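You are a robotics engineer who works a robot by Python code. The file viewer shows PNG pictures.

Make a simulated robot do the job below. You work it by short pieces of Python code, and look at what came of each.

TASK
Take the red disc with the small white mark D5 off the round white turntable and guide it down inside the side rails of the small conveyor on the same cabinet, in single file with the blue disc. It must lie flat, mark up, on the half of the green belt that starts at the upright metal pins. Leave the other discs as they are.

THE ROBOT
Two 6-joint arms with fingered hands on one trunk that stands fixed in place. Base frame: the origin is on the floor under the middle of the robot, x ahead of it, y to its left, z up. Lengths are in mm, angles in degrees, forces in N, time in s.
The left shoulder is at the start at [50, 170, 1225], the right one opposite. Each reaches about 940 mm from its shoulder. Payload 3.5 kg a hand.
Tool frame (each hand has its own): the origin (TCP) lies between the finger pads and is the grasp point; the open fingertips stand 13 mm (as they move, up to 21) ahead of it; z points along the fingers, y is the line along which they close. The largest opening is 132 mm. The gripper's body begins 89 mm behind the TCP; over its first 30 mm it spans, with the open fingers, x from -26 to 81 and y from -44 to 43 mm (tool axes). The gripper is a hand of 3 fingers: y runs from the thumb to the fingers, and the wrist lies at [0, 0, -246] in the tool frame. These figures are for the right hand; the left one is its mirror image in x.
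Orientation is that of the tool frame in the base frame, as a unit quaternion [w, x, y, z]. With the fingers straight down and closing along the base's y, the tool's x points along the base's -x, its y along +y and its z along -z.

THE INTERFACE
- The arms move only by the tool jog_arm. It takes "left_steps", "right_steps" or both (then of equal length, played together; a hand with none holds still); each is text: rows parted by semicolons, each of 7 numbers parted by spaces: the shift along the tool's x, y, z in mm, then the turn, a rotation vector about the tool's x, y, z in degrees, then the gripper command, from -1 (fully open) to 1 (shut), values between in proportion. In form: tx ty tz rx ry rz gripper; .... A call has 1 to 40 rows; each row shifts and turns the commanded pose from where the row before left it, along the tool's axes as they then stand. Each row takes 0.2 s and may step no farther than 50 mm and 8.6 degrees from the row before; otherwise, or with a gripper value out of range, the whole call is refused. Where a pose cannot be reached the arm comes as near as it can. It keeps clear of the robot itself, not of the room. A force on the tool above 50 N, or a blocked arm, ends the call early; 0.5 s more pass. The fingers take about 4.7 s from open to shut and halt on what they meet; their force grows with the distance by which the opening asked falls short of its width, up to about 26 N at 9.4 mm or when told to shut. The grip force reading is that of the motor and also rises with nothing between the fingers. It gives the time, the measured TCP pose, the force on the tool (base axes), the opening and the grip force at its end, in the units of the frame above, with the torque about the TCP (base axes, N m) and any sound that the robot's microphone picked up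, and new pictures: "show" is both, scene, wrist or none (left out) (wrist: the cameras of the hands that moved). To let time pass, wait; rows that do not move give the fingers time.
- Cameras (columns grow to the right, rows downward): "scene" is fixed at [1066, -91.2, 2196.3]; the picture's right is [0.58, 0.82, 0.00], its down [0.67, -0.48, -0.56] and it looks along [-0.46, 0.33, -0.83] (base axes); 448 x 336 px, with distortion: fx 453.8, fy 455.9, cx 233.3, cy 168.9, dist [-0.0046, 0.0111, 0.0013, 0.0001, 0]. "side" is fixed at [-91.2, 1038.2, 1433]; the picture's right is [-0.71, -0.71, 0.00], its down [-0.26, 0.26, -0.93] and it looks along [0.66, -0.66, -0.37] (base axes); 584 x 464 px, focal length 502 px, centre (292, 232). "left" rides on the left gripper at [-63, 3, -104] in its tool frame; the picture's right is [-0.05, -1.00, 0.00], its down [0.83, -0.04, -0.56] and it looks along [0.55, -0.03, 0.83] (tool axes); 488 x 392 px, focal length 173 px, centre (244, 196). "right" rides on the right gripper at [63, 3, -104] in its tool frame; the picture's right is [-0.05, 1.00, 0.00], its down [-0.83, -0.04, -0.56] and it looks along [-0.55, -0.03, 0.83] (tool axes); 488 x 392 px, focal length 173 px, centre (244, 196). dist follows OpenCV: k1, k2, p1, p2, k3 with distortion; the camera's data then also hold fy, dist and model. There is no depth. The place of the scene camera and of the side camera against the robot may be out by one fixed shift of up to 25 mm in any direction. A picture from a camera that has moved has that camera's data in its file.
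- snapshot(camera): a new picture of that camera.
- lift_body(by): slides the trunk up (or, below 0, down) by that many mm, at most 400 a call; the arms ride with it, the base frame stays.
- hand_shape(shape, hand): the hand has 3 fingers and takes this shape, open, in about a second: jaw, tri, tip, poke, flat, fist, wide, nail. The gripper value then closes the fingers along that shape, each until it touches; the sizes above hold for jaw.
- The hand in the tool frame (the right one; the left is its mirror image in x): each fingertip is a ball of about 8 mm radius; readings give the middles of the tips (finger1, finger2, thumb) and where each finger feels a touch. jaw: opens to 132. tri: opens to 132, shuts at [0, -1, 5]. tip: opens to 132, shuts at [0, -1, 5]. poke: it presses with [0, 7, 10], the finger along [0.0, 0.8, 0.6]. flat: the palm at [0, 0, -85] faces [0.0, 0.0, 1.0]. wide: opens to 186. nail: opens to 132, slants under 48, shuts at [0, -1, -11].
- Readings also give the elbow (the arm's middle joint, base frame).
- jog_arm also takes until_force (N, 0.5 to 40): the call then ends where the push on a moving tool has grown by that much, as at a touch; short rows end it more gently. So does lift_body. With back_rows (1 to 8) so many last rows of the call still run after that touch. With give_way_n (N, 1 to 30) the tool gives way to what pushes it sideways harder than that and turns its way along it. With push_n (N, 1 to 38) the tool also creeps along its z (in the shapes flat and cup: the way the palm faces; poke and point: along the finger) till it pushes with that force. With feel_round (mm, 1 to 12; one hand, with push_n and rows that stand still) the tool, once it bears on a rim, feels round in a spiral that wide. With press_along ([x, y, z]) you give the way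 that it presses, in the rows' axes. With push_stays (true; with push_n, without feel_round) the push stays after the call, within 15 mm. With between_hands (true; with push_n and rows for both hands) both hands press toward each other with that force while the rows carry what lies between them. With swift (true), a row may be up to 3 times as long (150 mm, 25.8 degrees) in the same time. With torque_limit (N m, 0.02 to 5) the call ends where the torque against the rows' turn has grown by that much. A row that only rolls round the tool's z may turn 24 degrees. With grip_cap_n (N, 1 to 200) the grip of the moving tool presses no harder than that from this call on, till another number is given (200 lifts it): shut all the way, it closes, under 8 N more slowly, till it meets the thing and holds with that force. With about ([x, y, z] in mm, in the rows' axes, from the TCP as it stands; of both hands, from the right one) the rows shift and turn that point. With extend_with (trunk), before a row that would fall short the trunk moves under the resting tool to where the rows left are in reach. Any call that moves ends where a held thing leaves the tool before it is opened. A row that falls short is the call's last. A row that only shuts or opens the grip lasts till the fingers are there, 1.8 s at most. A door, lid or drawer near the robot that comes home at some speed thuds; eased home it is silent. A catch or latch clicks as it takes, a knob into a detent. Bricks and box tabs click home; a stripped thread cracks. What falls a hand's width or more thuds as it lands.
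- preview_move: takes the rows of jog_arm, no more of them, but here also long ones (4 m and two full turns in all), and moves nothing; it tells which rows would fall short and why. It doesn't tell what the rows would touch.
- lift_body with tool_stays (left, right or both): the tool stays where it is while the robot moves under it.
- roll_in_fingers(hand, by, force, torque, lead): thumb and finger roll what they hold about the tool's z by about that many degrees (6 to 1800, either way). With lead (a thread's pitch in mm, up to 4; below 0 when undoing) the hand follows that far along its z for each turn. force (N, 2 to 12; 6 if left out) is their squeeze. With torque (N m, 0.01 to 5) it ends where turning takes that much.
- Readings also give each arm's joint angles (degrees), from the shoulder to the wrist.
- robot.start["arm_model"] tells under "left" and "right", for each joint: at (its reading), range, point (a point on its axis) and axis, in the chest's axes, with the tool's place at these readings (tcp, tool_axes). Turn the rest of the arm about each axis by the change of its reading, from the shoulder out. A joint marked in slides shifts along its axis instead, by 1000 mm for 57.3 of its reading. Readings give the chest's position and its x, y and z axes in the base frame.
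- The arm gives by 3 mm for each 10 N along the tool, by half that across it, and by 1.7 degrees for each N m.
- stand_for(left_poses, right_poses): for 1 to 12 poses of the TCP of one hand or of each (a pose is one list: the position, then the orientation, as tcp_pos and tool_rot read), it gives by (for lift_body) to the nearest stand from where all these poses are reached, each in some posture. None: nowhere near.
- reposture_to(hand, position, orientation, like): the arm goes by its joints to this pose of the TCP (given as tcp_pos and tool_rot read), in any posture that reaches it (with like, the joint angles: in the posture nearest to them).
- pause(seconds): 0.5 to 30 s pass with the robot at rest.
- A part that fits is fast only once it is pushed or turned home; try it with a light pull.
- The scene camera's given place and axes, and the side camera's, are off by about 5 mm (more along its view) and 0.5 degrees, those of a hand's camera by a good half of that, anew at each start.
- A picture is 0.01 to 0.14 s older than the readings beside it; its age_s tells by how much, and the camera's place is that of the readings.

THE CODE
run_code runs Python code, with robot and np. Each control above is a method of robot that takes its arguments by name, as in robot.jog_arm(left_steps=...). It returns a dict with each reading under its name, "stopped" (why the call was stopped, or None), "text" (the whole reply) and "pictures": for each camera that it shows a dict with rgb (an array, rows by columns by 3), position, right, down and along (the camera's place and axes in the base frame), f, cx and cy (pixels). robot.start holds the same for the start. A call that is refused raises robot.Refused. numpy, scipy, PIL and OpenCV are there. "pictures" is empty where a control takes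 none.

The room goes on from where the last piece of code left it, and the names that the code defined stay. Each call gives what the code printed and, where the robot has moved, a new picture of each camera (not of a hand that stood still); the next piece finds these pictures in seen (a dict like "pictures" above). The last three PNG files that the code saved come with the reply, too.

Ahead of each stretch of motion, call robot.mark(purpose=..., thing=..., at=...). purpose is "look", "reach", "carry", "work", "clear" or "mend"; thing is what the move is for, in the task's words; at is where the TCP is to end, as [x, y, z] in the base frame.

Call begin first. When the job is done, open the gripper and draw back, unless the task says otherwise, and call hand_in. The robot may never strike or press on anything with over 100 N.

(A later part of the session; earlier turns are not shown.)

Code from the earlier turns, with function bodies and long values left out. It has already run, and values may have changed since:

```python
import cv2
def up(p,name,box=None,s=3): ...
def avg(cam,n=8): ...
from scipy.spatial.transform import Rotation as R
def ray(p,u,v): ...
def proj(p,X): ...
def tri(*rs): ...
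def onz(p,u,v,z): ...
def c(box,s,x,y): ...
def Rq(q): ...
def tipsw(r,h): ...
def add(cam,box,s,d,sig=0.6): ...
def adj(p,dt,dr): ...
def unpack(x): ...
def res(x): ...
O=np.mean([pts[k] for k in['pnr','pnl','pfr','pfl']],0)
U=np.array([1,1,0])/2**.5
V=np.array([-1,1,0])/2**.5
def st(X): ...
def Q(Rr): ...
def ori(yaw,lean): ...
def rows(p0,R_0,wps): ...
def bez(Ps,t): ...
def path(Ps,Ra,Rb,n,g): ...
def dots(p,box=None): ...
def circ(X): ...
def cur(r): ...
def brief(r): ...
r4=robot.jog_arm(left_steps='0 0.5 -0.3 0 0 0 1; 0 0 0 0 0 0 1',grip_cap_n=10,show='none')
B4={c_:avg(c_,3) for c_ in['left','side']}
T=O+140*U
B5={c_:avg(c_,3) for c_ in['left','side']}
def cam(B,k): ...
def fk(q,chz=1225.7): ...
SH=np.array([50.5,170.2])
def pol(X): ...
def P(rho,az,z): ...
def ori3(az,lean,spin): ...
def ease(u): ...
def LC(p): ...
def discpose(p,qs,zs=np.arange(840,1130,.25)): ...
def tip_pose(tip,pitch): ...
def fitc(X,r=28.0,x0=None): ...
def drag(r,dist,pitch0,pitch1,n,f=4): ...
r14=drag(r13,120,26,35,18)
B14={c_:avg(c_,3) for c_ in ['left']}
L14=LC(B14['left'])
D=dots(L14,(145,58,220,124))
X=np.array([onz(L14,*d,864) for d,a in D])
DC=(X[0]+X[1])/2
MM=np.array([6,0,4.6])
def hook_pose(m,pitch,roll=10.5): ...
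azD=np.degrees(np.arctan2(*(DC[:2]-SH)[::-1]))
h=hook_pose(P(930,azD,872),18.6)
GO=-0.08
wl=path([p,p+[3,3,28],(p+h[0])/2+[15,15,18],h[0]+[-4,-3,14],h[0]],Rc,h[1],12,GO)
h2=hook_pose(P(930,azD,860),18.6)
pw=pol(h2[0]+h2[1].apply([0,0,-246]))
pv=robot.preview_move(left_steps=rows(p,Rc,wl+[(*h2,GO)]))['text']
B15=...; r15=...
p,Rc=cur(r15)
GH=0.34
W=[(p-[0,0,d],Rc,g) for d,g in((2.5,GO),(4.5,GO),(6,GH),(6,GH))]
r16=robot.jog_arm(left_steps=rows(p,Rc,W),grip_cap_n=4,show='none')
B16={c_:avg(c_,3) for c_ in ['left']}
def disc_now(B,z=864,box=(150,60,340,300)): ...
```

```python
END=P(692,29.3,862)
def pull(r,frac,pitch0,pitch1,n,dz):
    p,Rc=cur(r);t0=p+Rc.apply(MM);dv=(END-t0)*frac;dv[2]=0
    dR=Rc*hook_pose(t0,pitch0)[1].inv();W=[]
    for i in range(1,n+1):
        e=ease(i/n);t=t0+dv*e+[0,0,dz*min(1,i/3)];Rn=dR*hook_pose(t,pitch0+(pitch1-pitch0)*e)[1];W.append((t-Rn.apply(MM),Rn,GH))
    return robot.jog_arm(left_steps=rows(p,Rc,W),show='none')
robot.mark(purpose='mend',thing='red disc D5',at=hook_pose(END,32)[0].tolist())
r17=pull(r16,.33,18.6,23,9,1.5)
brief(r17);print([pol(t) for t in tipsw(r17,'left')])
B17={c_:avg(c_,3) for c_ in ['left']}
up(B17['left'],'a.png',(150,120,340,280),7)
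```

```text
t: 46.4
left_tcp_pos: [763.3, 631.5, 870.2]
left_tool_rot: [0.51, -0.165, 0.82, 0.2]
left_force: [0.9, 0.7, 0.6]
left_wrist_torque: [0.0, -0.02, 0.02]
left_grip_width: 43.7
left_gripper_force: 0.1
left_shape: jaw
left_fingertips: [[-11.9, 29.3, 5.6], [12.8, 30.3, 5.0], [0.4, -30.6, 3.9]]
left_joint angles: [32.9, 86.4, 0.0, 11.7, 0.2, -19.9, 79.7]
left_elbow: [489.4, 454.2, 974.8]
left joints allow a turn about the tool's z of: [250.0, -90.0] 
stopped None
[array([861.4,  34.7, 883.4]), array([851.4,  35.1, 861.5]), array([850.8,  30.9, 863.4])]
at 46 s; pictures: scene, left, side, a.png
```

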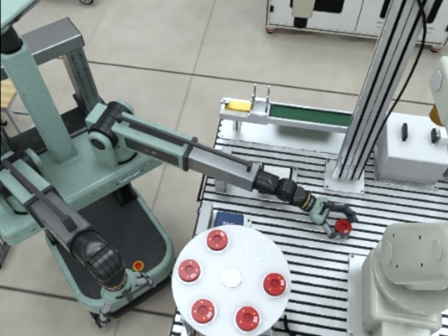

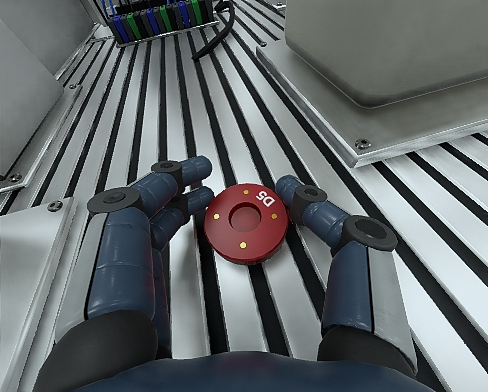

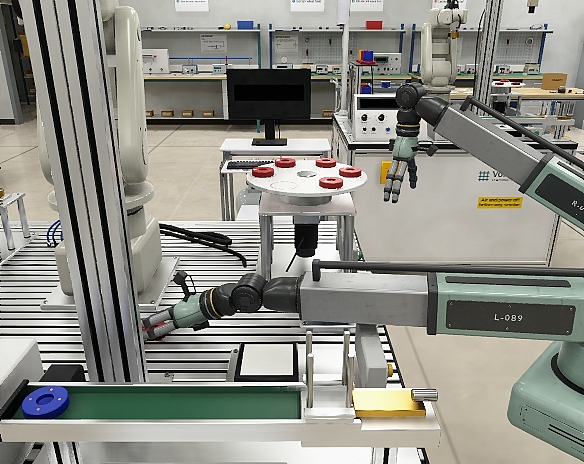

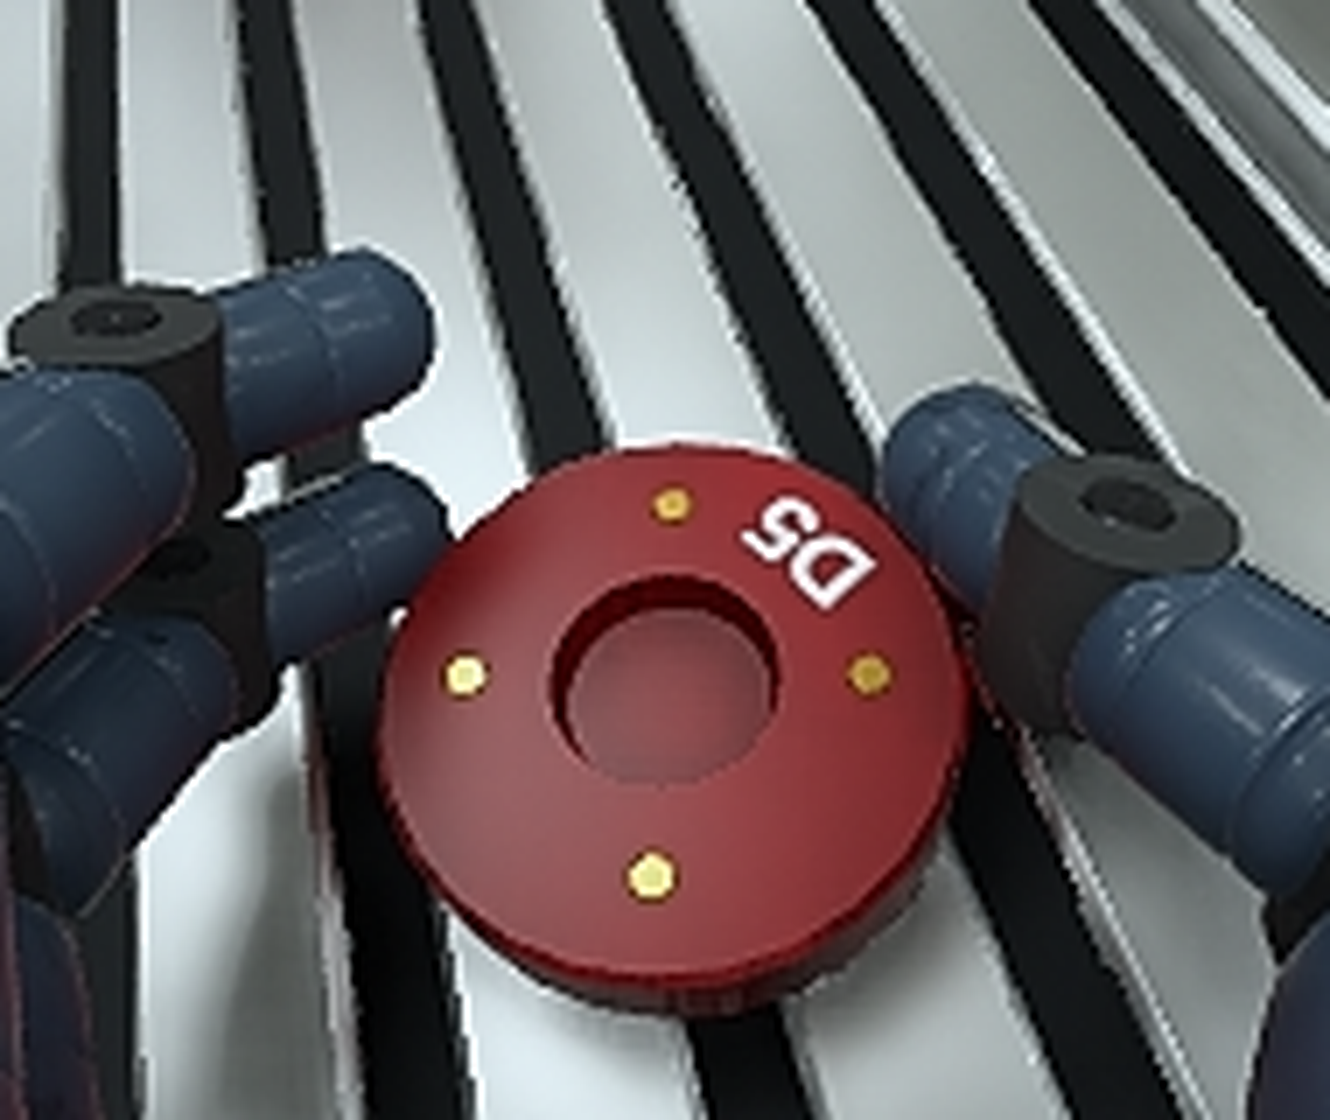

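```python
r18=pull(r17,1,23,32,15,-0.7)
brief(r18);print([pol(t) for t in tipsw(r18,'left')])
B18={c_:avg(c_,3) for c_ in ['left']}
up(B18['left'],'a.png',(150,120,340,280),7);print(disc_now(B18))
```

```text
t: 49.8
left_tcp_pos: [654.8, 505.7, 869.3]
left_tool_rot: [0.456, -0.145, 0.863, 0.16]
left_force: [0.9, -0.5, 0.3]
left_wrist_torque: [-0.01, 0.02, -0.03]
left_grip_width: 43.7
left_gripper_force: 0.1
left_shape: jaw
left_fingertips: [[-11.9, 29.3, 5.6], [12.8, 30.3, 5.0], [0.4, -30.6, 3.9]]
left_joint angles: [29.0, 89.0, 0.0, 3.6, 0.2, -31.2, 80.0]
left_elbow: [383.8, 355.6, 1003.7]
left joints allow a turn about the tool's z of: [250.0, -90.0] 
stopped None
[array([705.4,  31.2, 880.5]), array([692.3,  31.7, 860.3]), array([692.1,  26.5, 862.5])]
[[653.6 504.  864. ]
 [628.6 513.7 864. ]
 [643.9 478.6 864. ]
 [618.6 488.7 864. ]]
at 50 s; pictures: scene, left, side, a.png
```

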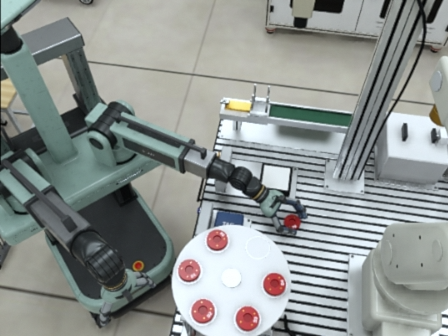

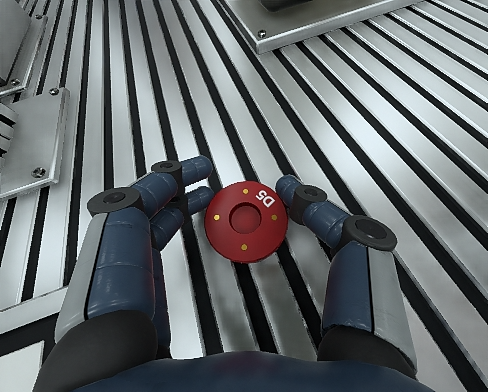

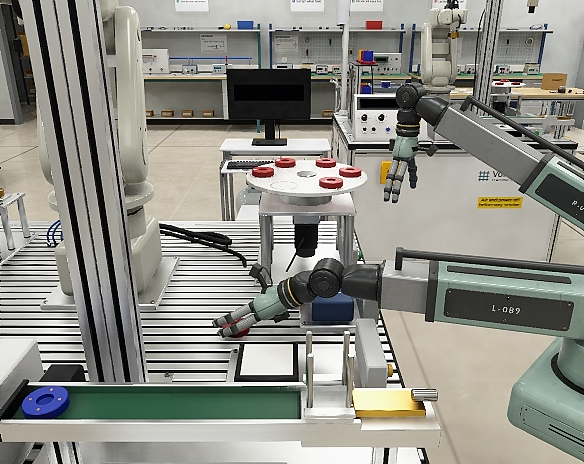

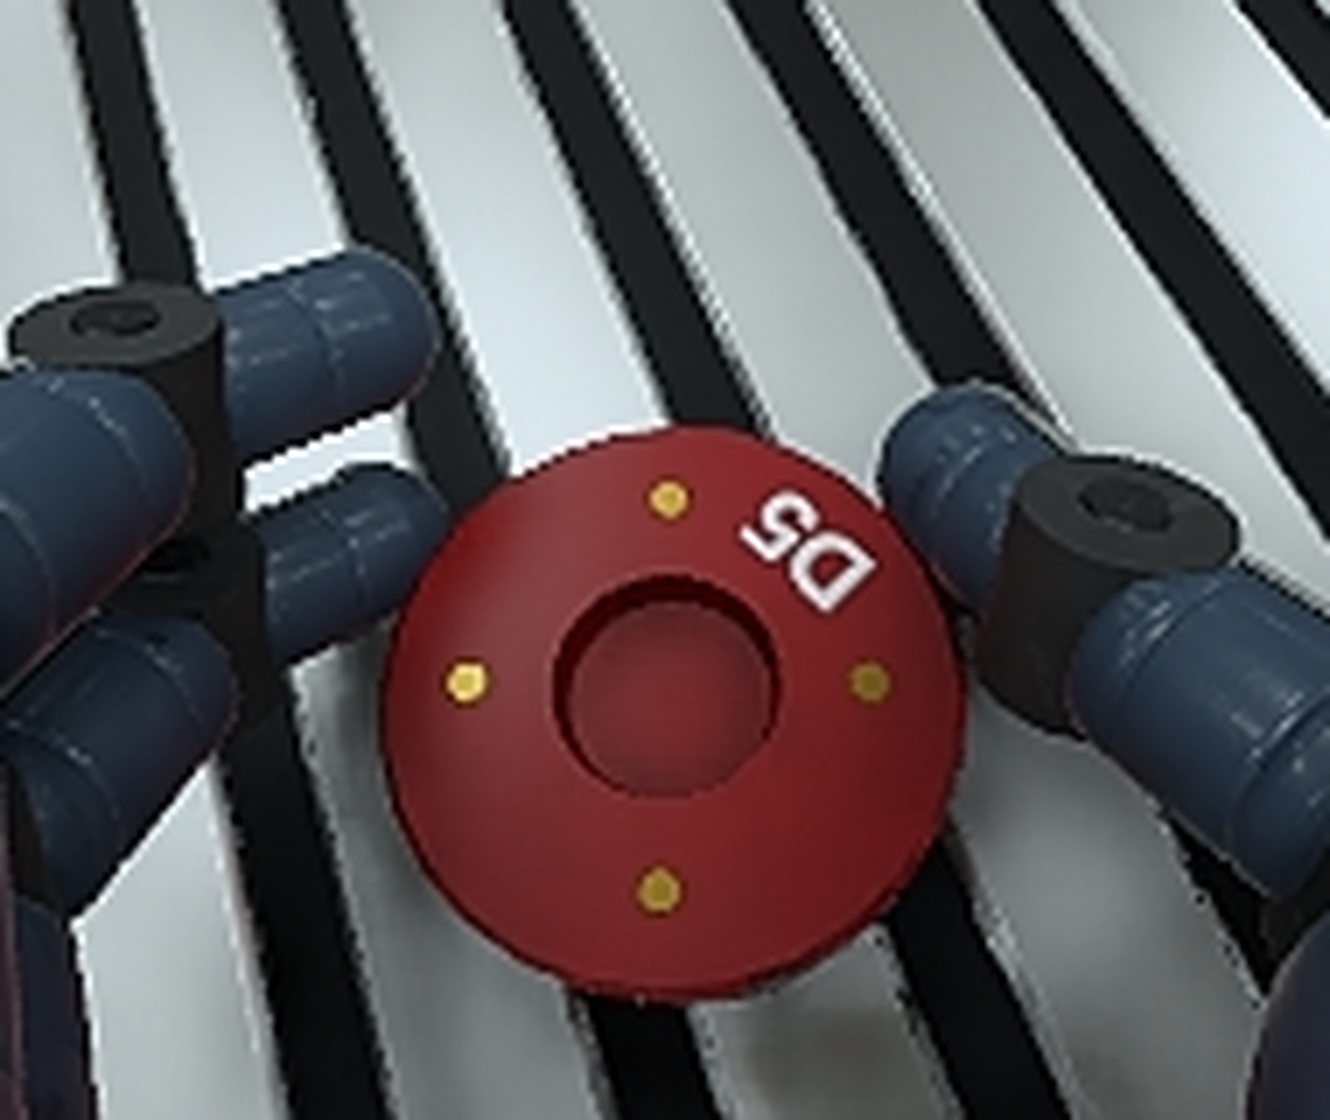

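```python
DC=disc_now(B18).mean(0);print(DC,pol(DC))
p,Rc=cur(r18);az=pol(DC)[1];GO=-0.08
RG=ori3(az,0,-45-az)*R.from_euler('x',-1.0,degrees=True)
n=19
wl=path([p,p+[2,1,38],[DC[0]+3,DC[1]+2,912],[DC[0],DC[1],888]],Rc,RG,n,GO)
ts=np.linspace(0,1,n+1)[1:]
wl=[(bez([p,p+[2,1,48],[DC[0]+3,DC[1]+2,908],[DC[0],DC[1],886]],t),w[1],GO) for t,w in zip(ts,wl)]
wl=[(p+[1,.6,1],Rc,GO)]+wl
tp=np.array([[-12,44,5],[12,44,5],[0,-45,4.]])
for w in wl:
    t=w[0]+w[1].apply(tp);print((t[:,2]-8).round(0),np.linalg.norm(t[:,:2]-DC[:2],axis=1).round(0))
pv=robot.preview_move(left_steps=rows(p,Rc,wl))['text'];print(pv)
if pv.startswith('every'):
    robot.mark(purpose='mend',thing='red disc D5',at=[float(DC[0]),float(DC[1]),864.0])
    r19=robot.jog_arm(left_steps=rows(p,Rc,wl),show='none')
    brief(r19);print(tipsw(r19,'left'))
    B19={c_:avg(c_,3) for c_ in ['left']}
    up(B19['left'],'a.png',(150,100,340,260),7);print(disc_now(B19))
```

```text
[636.17 496.25 864.  ] [670.3  29.1 864. ]
[876. 856. 854.] [55. 51. 50.]
[882. 863. 859.] [54. 51. 49.]
[889. 869. 865.] [55. 51. 48.]
[894. 876. 869.] [55. 52. 47.]
[899. 881. 873.] [56. 52. 45.]
[903. 886. 876.] [56. 53. 43.]
[905. 890. 878.] [56. 53. 41.]
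[907. 893. 879.] [56. 53. 40.]
[908. 895. 881.] [56. 53. 38.]
[908. 896. 882.] [56. 53. 37.]
[907. 897. 882.] [55. 53. 37.]
[905. 896. 882.] [54. 52. 37.]
[902. 895. 883.] [53. 52. 37.]
[899. 893. 882.] [52. 51. 38.]
[895. 891. 882.] [51. 50. 39.]
[891. 888. 881.] [50. 49. 41.]
[887. 885. 880.] [49. 48. 42.]
[882. 881. 878.] [47. 47. 43.]
[878. 878. 876.] [46. 46. 44.]
[874. 874. 873.] [46. 46. 45.]
every row is in reach
left fingertips at the last pose, as now bent (base frame): [[666.0, 509.0, 882.0], [649.0, 526.0, 882.0], [615.0, 475.0, 882.0]]
t: 54.2
left_tcp_pos: [636.2, 498.2, 885.5]
left_tool_rot: [0.003, 0.382, 0.924, 0.009]
left_force: [0.3, 0.3, -0.2]
left_wrist_torque: [-0.05, 0.01, 0.04]
left_grip_width: 71.0
left_gripper_force: 0.1
left_shape: jaw
left_fingertips: [[-11.6, 44.3, 5.3], [12.4, 42.4, 5.1], [-0.3, -44.7, 3.9]]
left_joint angles: [29.0, 100.6, 0.0, 14.8, -0.5, -99.5, 16.1]
left_elbow: [548.8, 444.4, 1115.7]
left joints allow a turn about the tool's z of: [180.0, -150.0] 
stopped None
[[675.76 521.45 881.02]
 [657.42 537.05 881.22]
 [604.9  466.4  880.75]]
[[642.8 480.9 864. ]
 [652.8 505.8 864. ]
 [617.6 490.8 864. ]
 [627.6 516.  864. ]]
at 54 s; pictures: scene, left, side, a.png
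```

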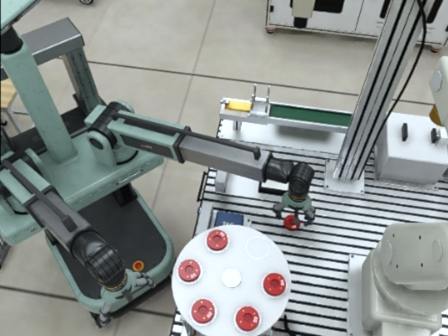

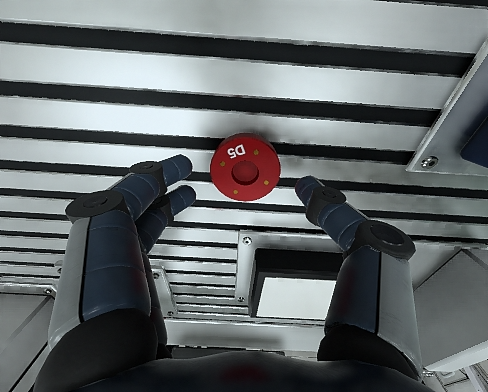

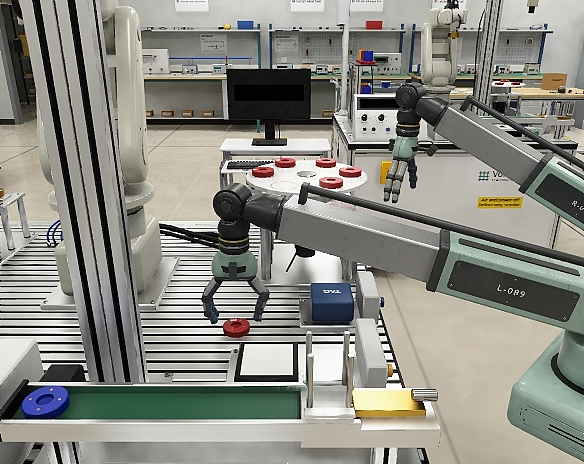

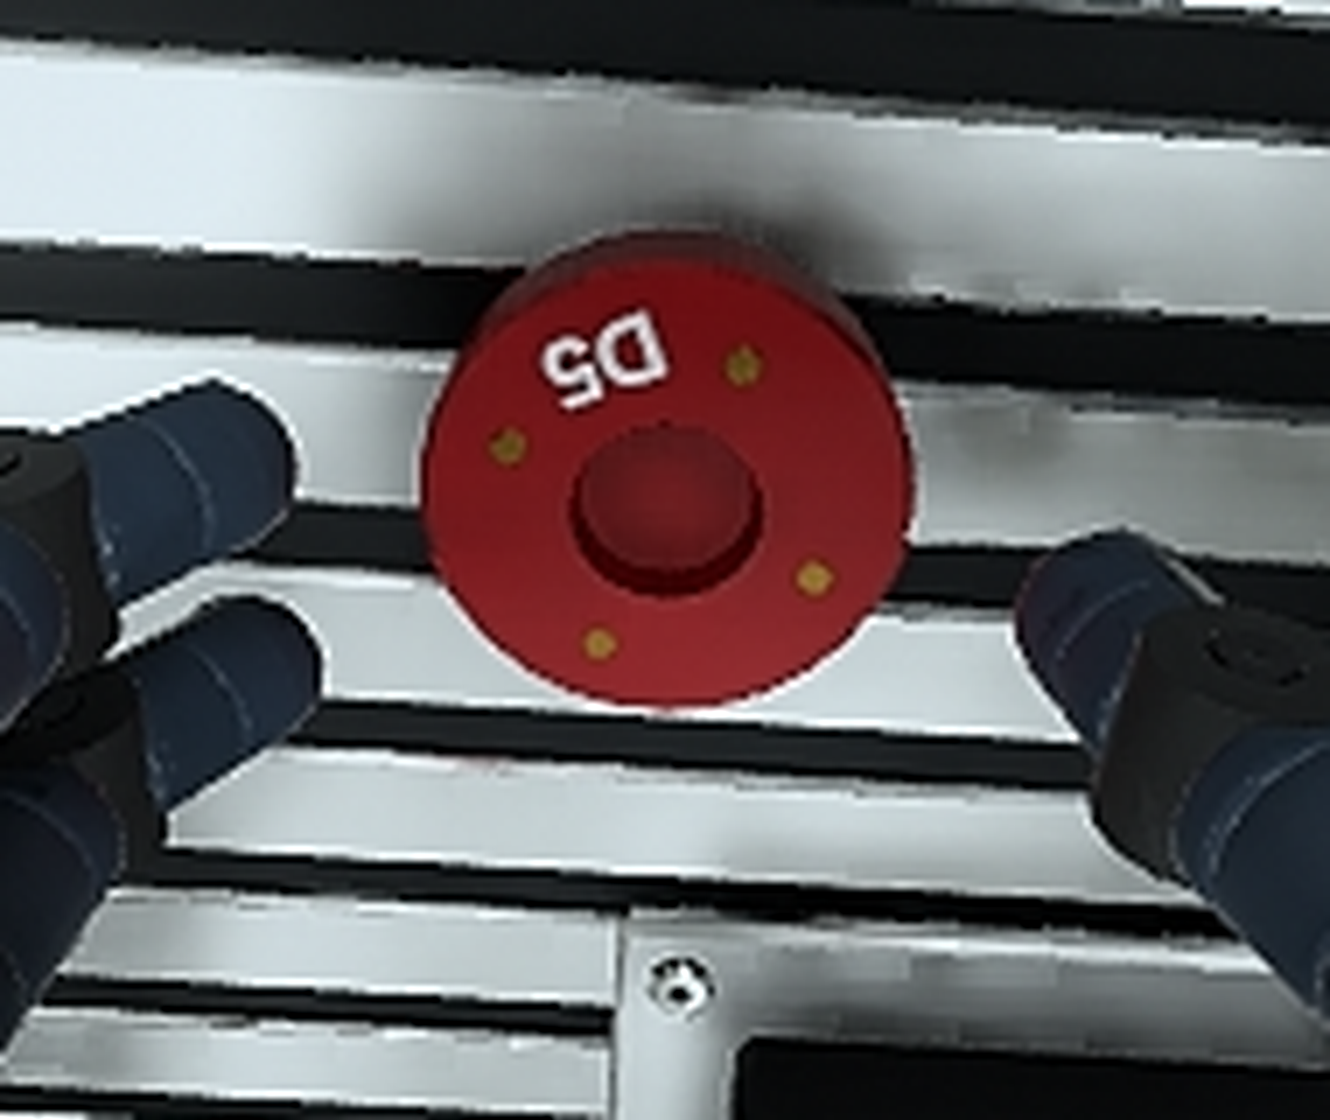

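```python
p,Rc=cur(r19)
W=[(p+np.array([-.4,0,0])*min(1,d/10)-[0,0,d],Rc,GO) for d in(4,9,14,17.5,19.5,21,22,23,24,25,26)]
r20=robot.jog_arm(left_steps=rows(p,Rc,W),until_force=2.5,show='none')
brief(r20);print(tipsw(r20,'left'))
B20={c_:avg(c_,3) for c_ in ['left']}
up(B20['left'],'a.png',(150,100,340,260),7);X=disc_now(B20);print(X)
def intool(r,X): p,Rc=cur(r);return Rc.inv().apply(X-p)
print(intool(r20,X.mean(0)))
q4=[c((150,100),7,*q) for q in[(679,429),(467,605),(646,778),(851,631)]];d4=discpose(LC(B4['left']),q4);print('first grip',d4,intool(r4,d4-[0,0,5]))
```

```text
t: 56.8
left_tcp_pos: [635.3, 497.9, 864.4]
left_tool_rot: [0.001, 0.381, 0.924, 0.009]
left_force: [0.1, 0.0, 0.2]
left_wrist_torque: [-0.01, 0.06, 0.04]
left_grip_width: 71.0
left_gripper_force: 0.1
left_shape: jaw
left_fingertips: [[-11.6, 44.3, 5.3], [12.4, 42.4, 5.1], [-0.3, -44.7, 3.9]]
left_touch: [-, -, [-1.6, -50.7, 12.7]]
left_joint angles: [29.0, 98.7, 0.0, 14.6, -0.4, -97.8, 16.1]
left_elbow: [551.1, 445.3, 1095.8]
left joints allow a turn about the tool's z of: [180.0, -150.0]
stopped in row 10 (left hand): the force on the tool changed by as much as was asked; the commanded pose now lies on the row's line, as far along as the tool got 
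stopped stopped in row 10 (left hand): the force on the tool changed by as much as was asked; the commanded pose now lies on the row's line, as far along as the tool got
[[674.8  521.23 859.81]
 [656.43 536.79 860.1 ]
 [604.04 466.05 859.72]]
[[644.7 479.9 864. ]
 [642.5 480.7 864. ]
 [653.4 505.7 864. ]
 [617.4 490.4 864. ]
 [627.6 515.9 864. ]]
[-3.68 -1.12  0.36]
first grip [ 752.78  178.88 1116.  ] [-0.14  0.    4.63]
at 57 s; pictures: scene, left, side, a.png
```

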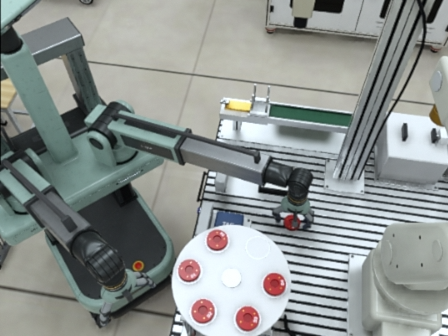

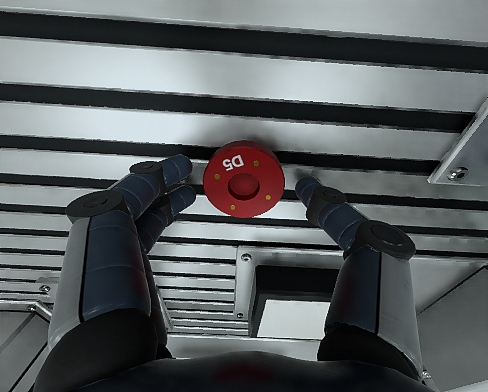

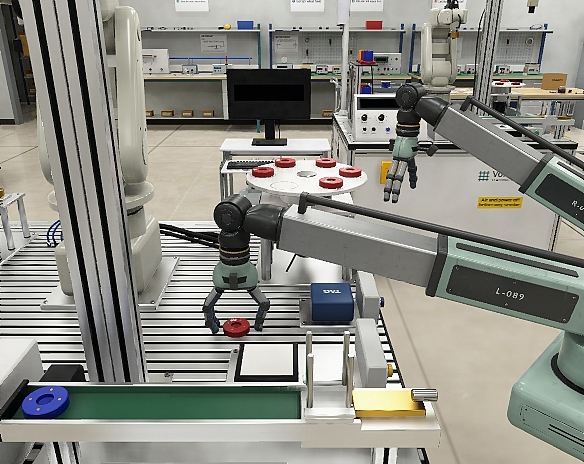

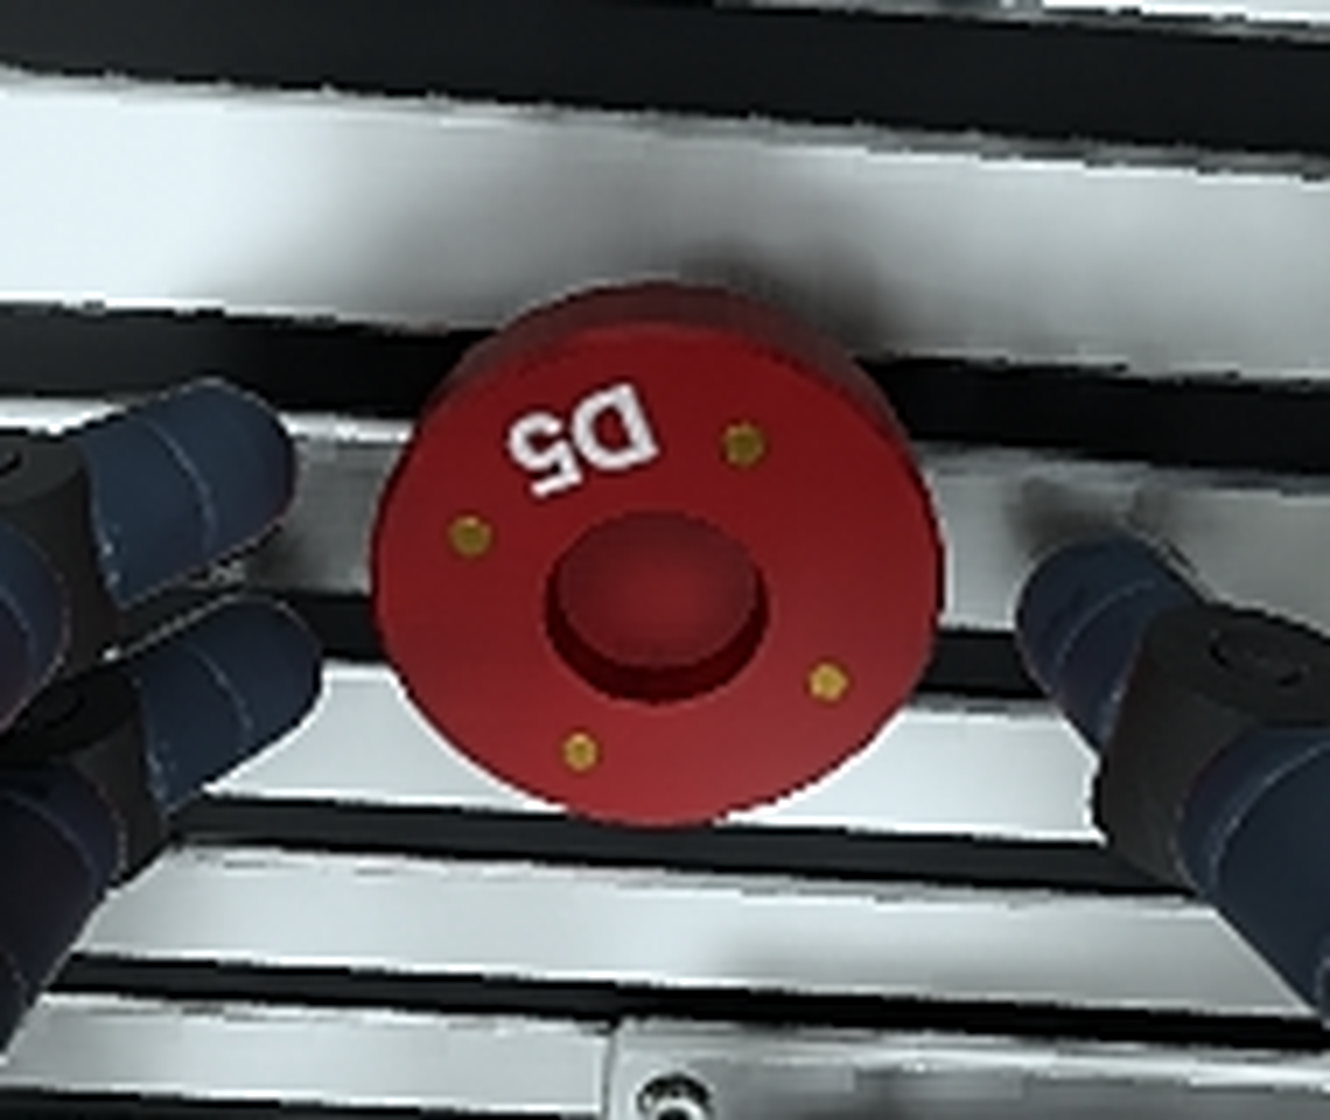

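```python
r21=robot.jog_arm(left_steps='0 0 0.5 0 0 0 -0.08; 0 0 0 0 0 0 1; 0 0 0 0 0 0 1',grip_cap_n=5.5,push_n=2,show='none')
brief(r21);print(tipsw(r21,'left'))
B21={c_:avg(c_,6) for c_ in ['left']}
up(B21['left'],'a.png',(150,100,340,260),7)
```

```text
t: 58.7
left_tcp_pos: [635.3, 496.5, 864.7]
left_tool_rot: [0.001, 0.381, 0.924, 0.008]
left_force: [-0.8, -0.5, 3.1]
left_mean force: [-0.74, -0.7, 1.95]
left_wrist_torque: [-0.08, 0.11, -0.04]
left_grip_width: 49.7
left_gripper_force: 5.7
left_shape: jaw
left_fingertips: [[-12.3, 30.7, 5.3], [12.2, 30.8, 5.5], [-0.4, -35.9, 4.2]]
left_touch: [[-10.1, 25.9, 4.5], [9.4, 23.5, 4.5], [-1.4, -34.5, 8.4]]
left_joint angles: [29.0, 98.7, 0.0, 14.6, -0.4, -97.9, 16.1]
left_elbow: [546.3, 442.7, 1095.6]
left joints allow a turn about the tool's z of: [180.0, -150.0] 
stopped None
[[665.7  509.68 859.83]
 [648.4  527.02 859.73]
 [610.32 470.81 859.94]]
at 59 s; pictures: scene, left, side, a.png
```

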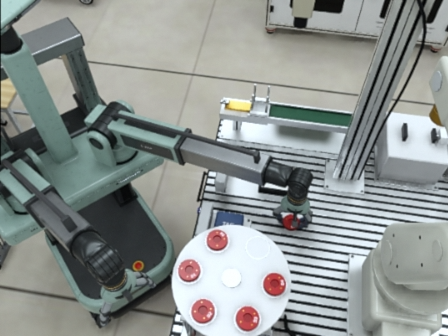

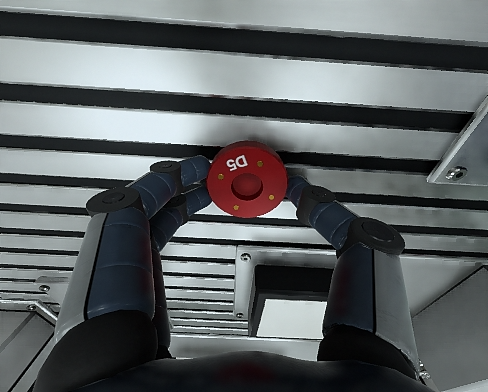

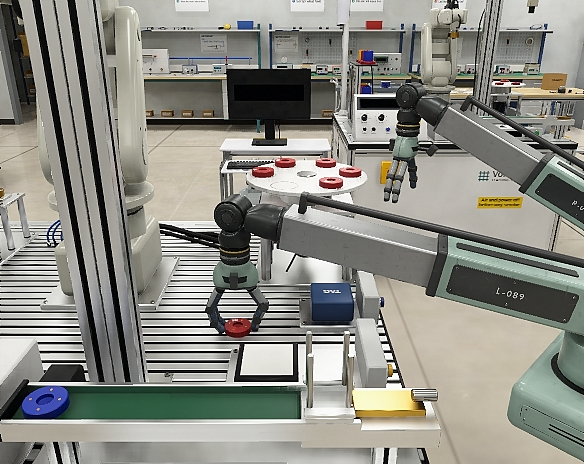

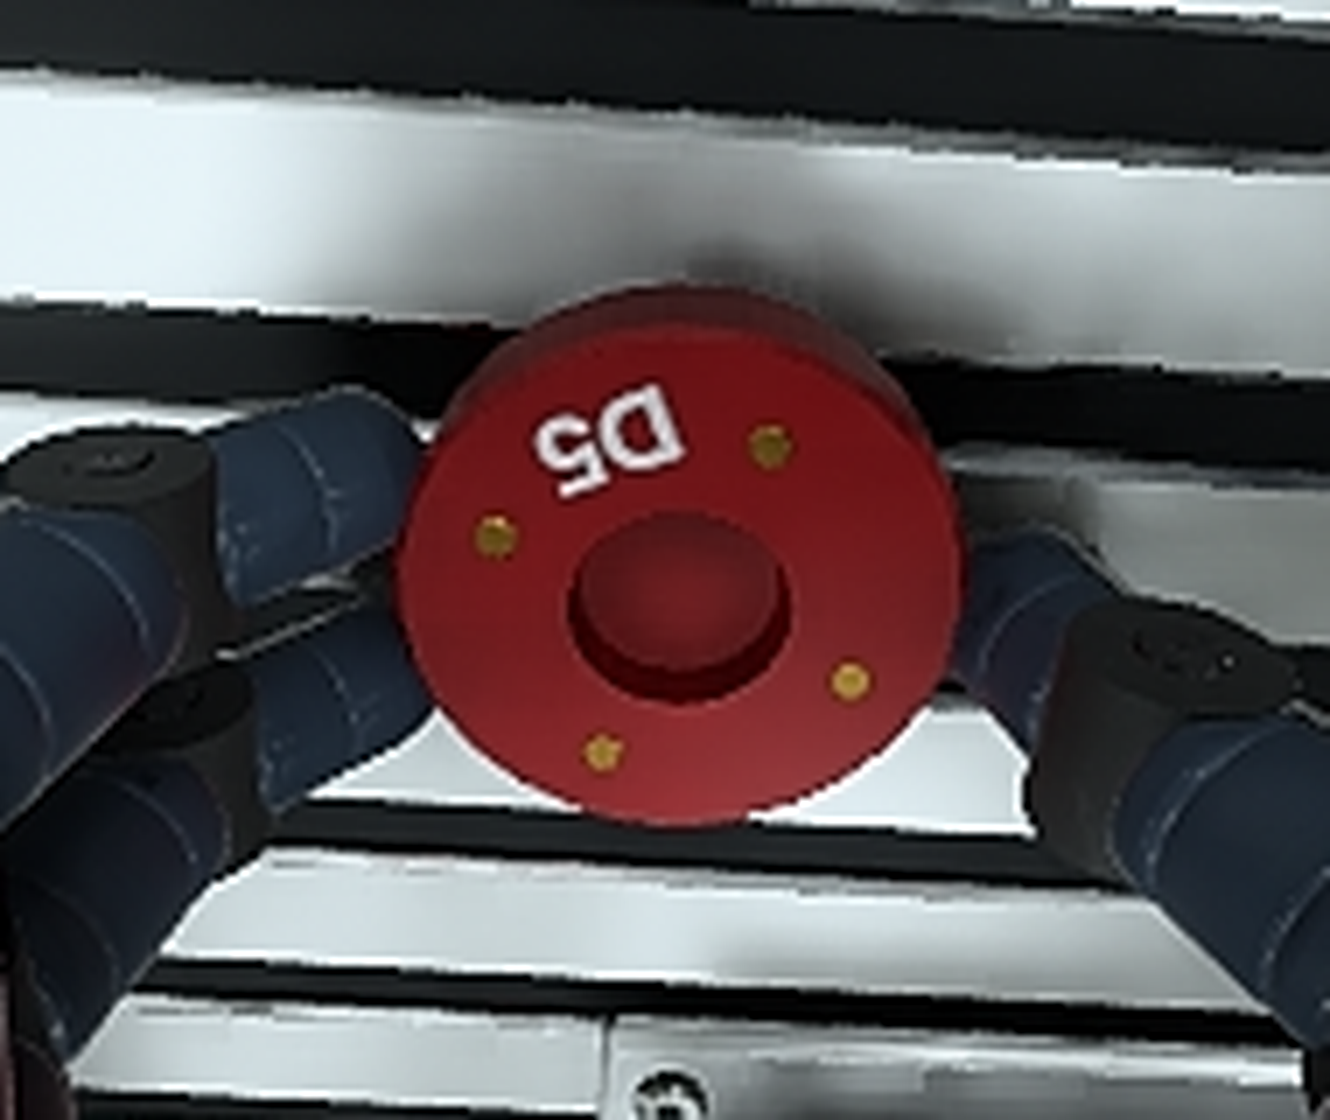

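```python
def slip(Ba,Bb,cen=(247.3,183),rad=33):
    ga=Ba['left']['rgb'][...,1].astype(np.float32);gb=Bb['left']['rgb'][...,1].astype(np.float32)
    m=np.zeros(ga.shape,np.uint8);cv2.circle(m,(int(cen[0]),int(cen[1])),rad,1,-1)
    cc,Wm=cv2.findTransformECC(ga,gb,np.eye(2,3,dtype=np.float32),cv2.MOTION_AFFINE,(3,200,1e-6),m,3)
    return round(cc,3),(Wm@[*cen,1]-cen).round(2),((Wm[:,:2]-np.eye(2))*100).round(2).ravel()
robot.mark(purpose='carry',thing='red disc D5',at=[float(T[0]),float(T[1]),982])
p,Rc=cur(r21)
r22=robot.jog_arm(left_steps=rows(p,Rc,[(p+[0,0,d],Rc,1) for d in(3,8,13,17)]),show='none')
brief(r22);B22={'left':avg('left',6)};print(slip(B21,B22),'first grip was',slip(B4,B5,(244.5,184)))
if r22['stopped'] is None and r22['left_grip_width']>47:
    r23=robot.lift_body(by=100,tool_stays='left')
    print(r23['text']);B23={'left':avg('left',6)};print(slip(B22,B23))
    up(B23['left'],'a.png',(150,100,340,260),7)
```

```text
t: 60.0
left_tcp_pos: [637.0, 495.5, 881.3]
left_tool_rot: [0.001, 0.381, 0.924, 0.009]
left_force: [0.7, -0.2, -1.4]
left_wrist_torque: [-0.01, 0.01, 0.0]
left_grip_width: 49.8
left_gripper_force: 5.4
left_shape: jaw
left_fingertips: [[-12.3, 30.7, 5.3], [12.2, 30.8, 5.5], [-0.4, -35.9, 4.2]]
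left_touch: [[-9.8, 25.3, 5.0], [10.7, 24.4, 5.4], [-1.1, -29.6, 3.4]]
left_joint angles: [28.9, 100.1, 0.0, 14.7, -0.5, -99.1, 16.2]
left_elbow: [548.9, 445.2, 1108.3]
left joints allow a turn about the tool's z of: [180.0, -150.0] 
stopped None
(0.999, array([-0.11,  0.04]), array([ 0.21, -0.02, -0.05, -0.14])) first grip was (0.996, array([ 0.17, -0.04]), array([-0.09,  0.26, -0.17,  0.92]))
t: 62.0
left_tcp_pos: [637.0, 495.7, 881.2]
left_tool_rot: [0.002, 0.38, 0.925, 0.009]
left_force: [0.5, 0.4, 0.0]
left_wrist_torque: [0.02, 0.0, 0.02]
left_grip_width: 49.8
left_gripper_force: 5.5
left_shape: jaw
left_fingertips: [[-12.3, 30.7, 5.3], [12.2, 30.8, 5.5], [-0.4, -35.9, 4.2]]
left_touch: [[-9.4, 24.8, 5.2], [10.3, 24.4, 4.1], [-0.7, -28.9, 4.4]]
left_joint angles: [28.9, 91.7, 0.0, 14.1, -0.5, -90.7, 16.3]
left_elbow: [545.5, 439.7, 1124.4]
right_tcp_pos: [621.3, -70.0, 1133.4]
right_tool_rot: [0.001, -0.088, 0.996, 0.001]
right_force: [0.8, 0.1, 0.3]
right_wrist_torque: [-0.02, 0.02, -0.02]
right_grip_width: 132.0
right_gripper_force: 0.0
right_shape: jaw
right_fingertips: [[12.3, 74.6, 4.8], [-12.2, 74.8, 4.7], [0.1, -75.4, 3.5]]
right_joint angles: [-9.8, 115.1, 0.0, 12.6, 0.2, -115.0, -90.2]
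right_elbow: [530.6, -86.3, 1335.3]
trunk travel left (down, up): [-595.0, 115.0]
chest position: [1.1, 1.0, 1108.3]
chest axes: [[1.0, 0.0, -0.0003], [0.0, 1.0, -0.0005], [0.0003, 0.0005, 1.0]]
(1.0, array([-0.01, -0.01]), array([ 0.03, -0.04, -0.01,  0.03]))
at 62 s; pictures: scene, right, left, side, a.png
```

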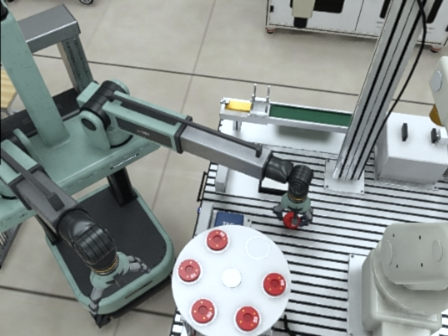

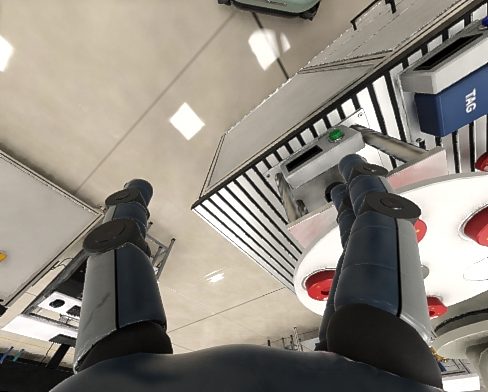

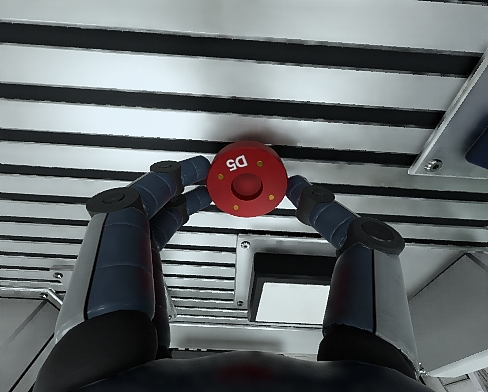

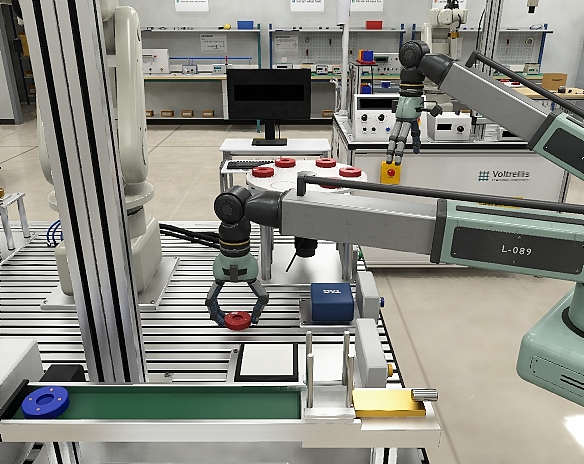

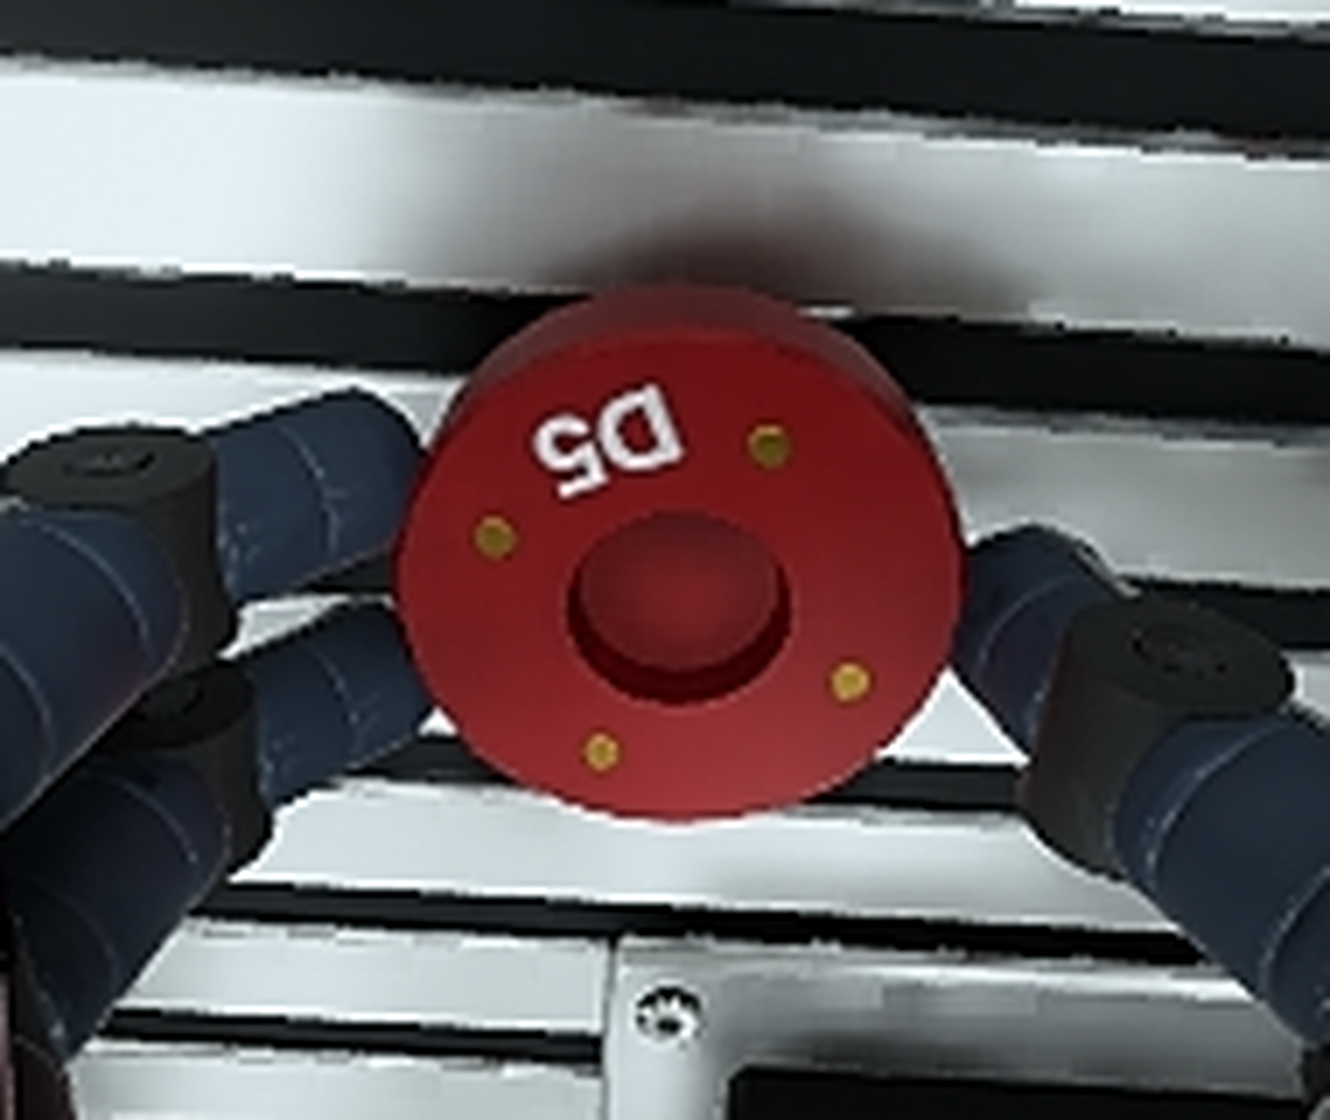

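```python
def ST(s,t,z): return O+s*U+t*V+[0,0,z]
p,Rc=cur(r23);print(st(p))
wl=path([p,ST(160,-355,925),ST(155,-280,928),ST(150,-190,945)],Rc,Rc,14,1)
print([st(w[0]).tolist() for w in wl])
r24=robot.jog_arm(left_steps=rows(p,Rc,wl),show='none')
brief(r24);B24={'left':avg('left',6)};s_=slip(B23,B24);print(s_)
if r24['stopped'] is None and np.abs(s_[1]).max()<.3 and np.abs(s_[2]).max()<1:
    p,Rc=cur(r24)
    wl=path([p,ST(147,-135,1000),ST(142,-70,1035),ST(140,0,1008)],Rc,Rc,16,1)
    print([st(w[0]).tolist() for w in wl])
    assert all(st(w[0])[2]>1003 for w in wl if st(w[0])[1]>-80)
    pv=robot.preview_move(left_steps=rows(p,Rc,wl))['text'];print(pv);assert pv.startswith('every')
    r25=robot.jog_arm(left_steps=rows(p,Rc,wl),show='none')
    brief(r25);B25={c_:avg(c_,5) for c_ in ['left','side','scene']};print(slip(B24,B25),st(cur(r25)[0]))
    up(B25['left'],'a.png',(0,80,488,260),3);up(B25['side'],'b.png',(130,340,270,440),9)
```

```text
[ 160.4 -369.1  881.2]
[[160.4, -367.0, 886.5], [160.1, -362.0, 894.6], [159.6, -352.9, 903.6], [158.9, -339.9, 911.8], [157.9, -323.8, 918.4], [156.8, -306.0, 923.7], [155.7, -287.2, 927.9], [154.5, -268.3, 931.5], [153.4, -249.9, 934.7], [152.4, -232.8, 937.5], [151.6, -217.6, 940.1], [150.8, -205.0, 942.3], [150.3, -195.6, 944.0], [150.0, -190.0, 945.0]]
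t: 65.4
left_tcp_pos: [500.8, 616.6, 946.1]
left_tool_rot: [0.002, 0.38, 0.925, 0.009]
left_force: [-0.3, -0.3, -0.7]
left_wrist_torque: [0.01, 0.01, 0.01]
left_grip_width: 49.7
left_gripper_force: 5.5
left_shape: jaw
left_fingertips: [[-12.3, 30.7, 5.3], [12.2, 30.8, 5.5], [-0.4, -35.9, 4.2]]
left_touch: [[-9.5, 25.2, 4.6], [9.0, 24.1, 5.4], [-0.7, -29.3, 3.6]]
left_joint angles: [44.6, 97.7, 0.0, 12.3, -0.2, -96.6, 0.6]
left_elbow: [425.1, 541.0, 1178.4]
left joints allow a turn about the tool's z of: [170.0, -170.0] 
stopped None
(0.995, array([-0.01, -0.01]), array([ 0.12,  0.07, -0.2 ,  0.29]))
[[149.4, -183.7, 949.7], [149.1, -177.8, 955.5], [148.7, -169.7, 963.0], [148.1, -159.6, 971.7], [147.4, -147.6, 981.0], [146.6, -133.9, 990.3], [145.7, -118.7, 999.1], [144.7, -102.4, 1006.6], [143.7, -85.4, 1012.3], [142.8, -68.3, 1015.9], [142.0, -51.8, 1017.3], [141.3, -36.6, 1016.7], [140.8, -23.4, 1014.8], [140.4, -12.6, 1012.2], [140.1, -4.7, 1009.7], [140.0, -0.0, 1008.0]]
every row is in reach
left fingertips at the last pose, as now bent (base frame): [[394.0, 755.0, 1003.0], [377.0, 772.0, 1003.0], [338.0, 716.0, 1003.0]]
t: 69.9
left_tcp_pos: [365.3, 741.7, 1008.5]
left_tool_rot: [0.002, 0.38, 0.925, 0.009]
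left_force: [-0.1, 0.3, -0.6]
left_wrist_torque: [0.04, -0.01, -0.02]
left_grip_width: 49.7
left_gripper_force: 6.1
left_shape: jaw
left_fingertips: [[-12.3, 30.7, 5.3], [12.2, 30.8, 5.5], [-0.4, -35.9, 4.2]]
left_touch: [[-10.1, 24.7, 5.4], [10.5, 23.6, 5.4], [-1.5, -29.2, 4.7]]
left_joint angles: [61.1, 102.8, 0.0, 14.0, 0.1, -101.7, -16.0]
left_elbow: [314.1, 653.4, 1233.8]
left joints allow a turn about the tool's z of: [150.0, -180.0] 
stopped None
(0.998, array([-0.01,  0.02]), array([ 0.03, -0.05,  0.13,  0.07])) [ 142.3   -3.  1008.5]
at 70 s; pictures: scene, left, side, a.png, b.png
```

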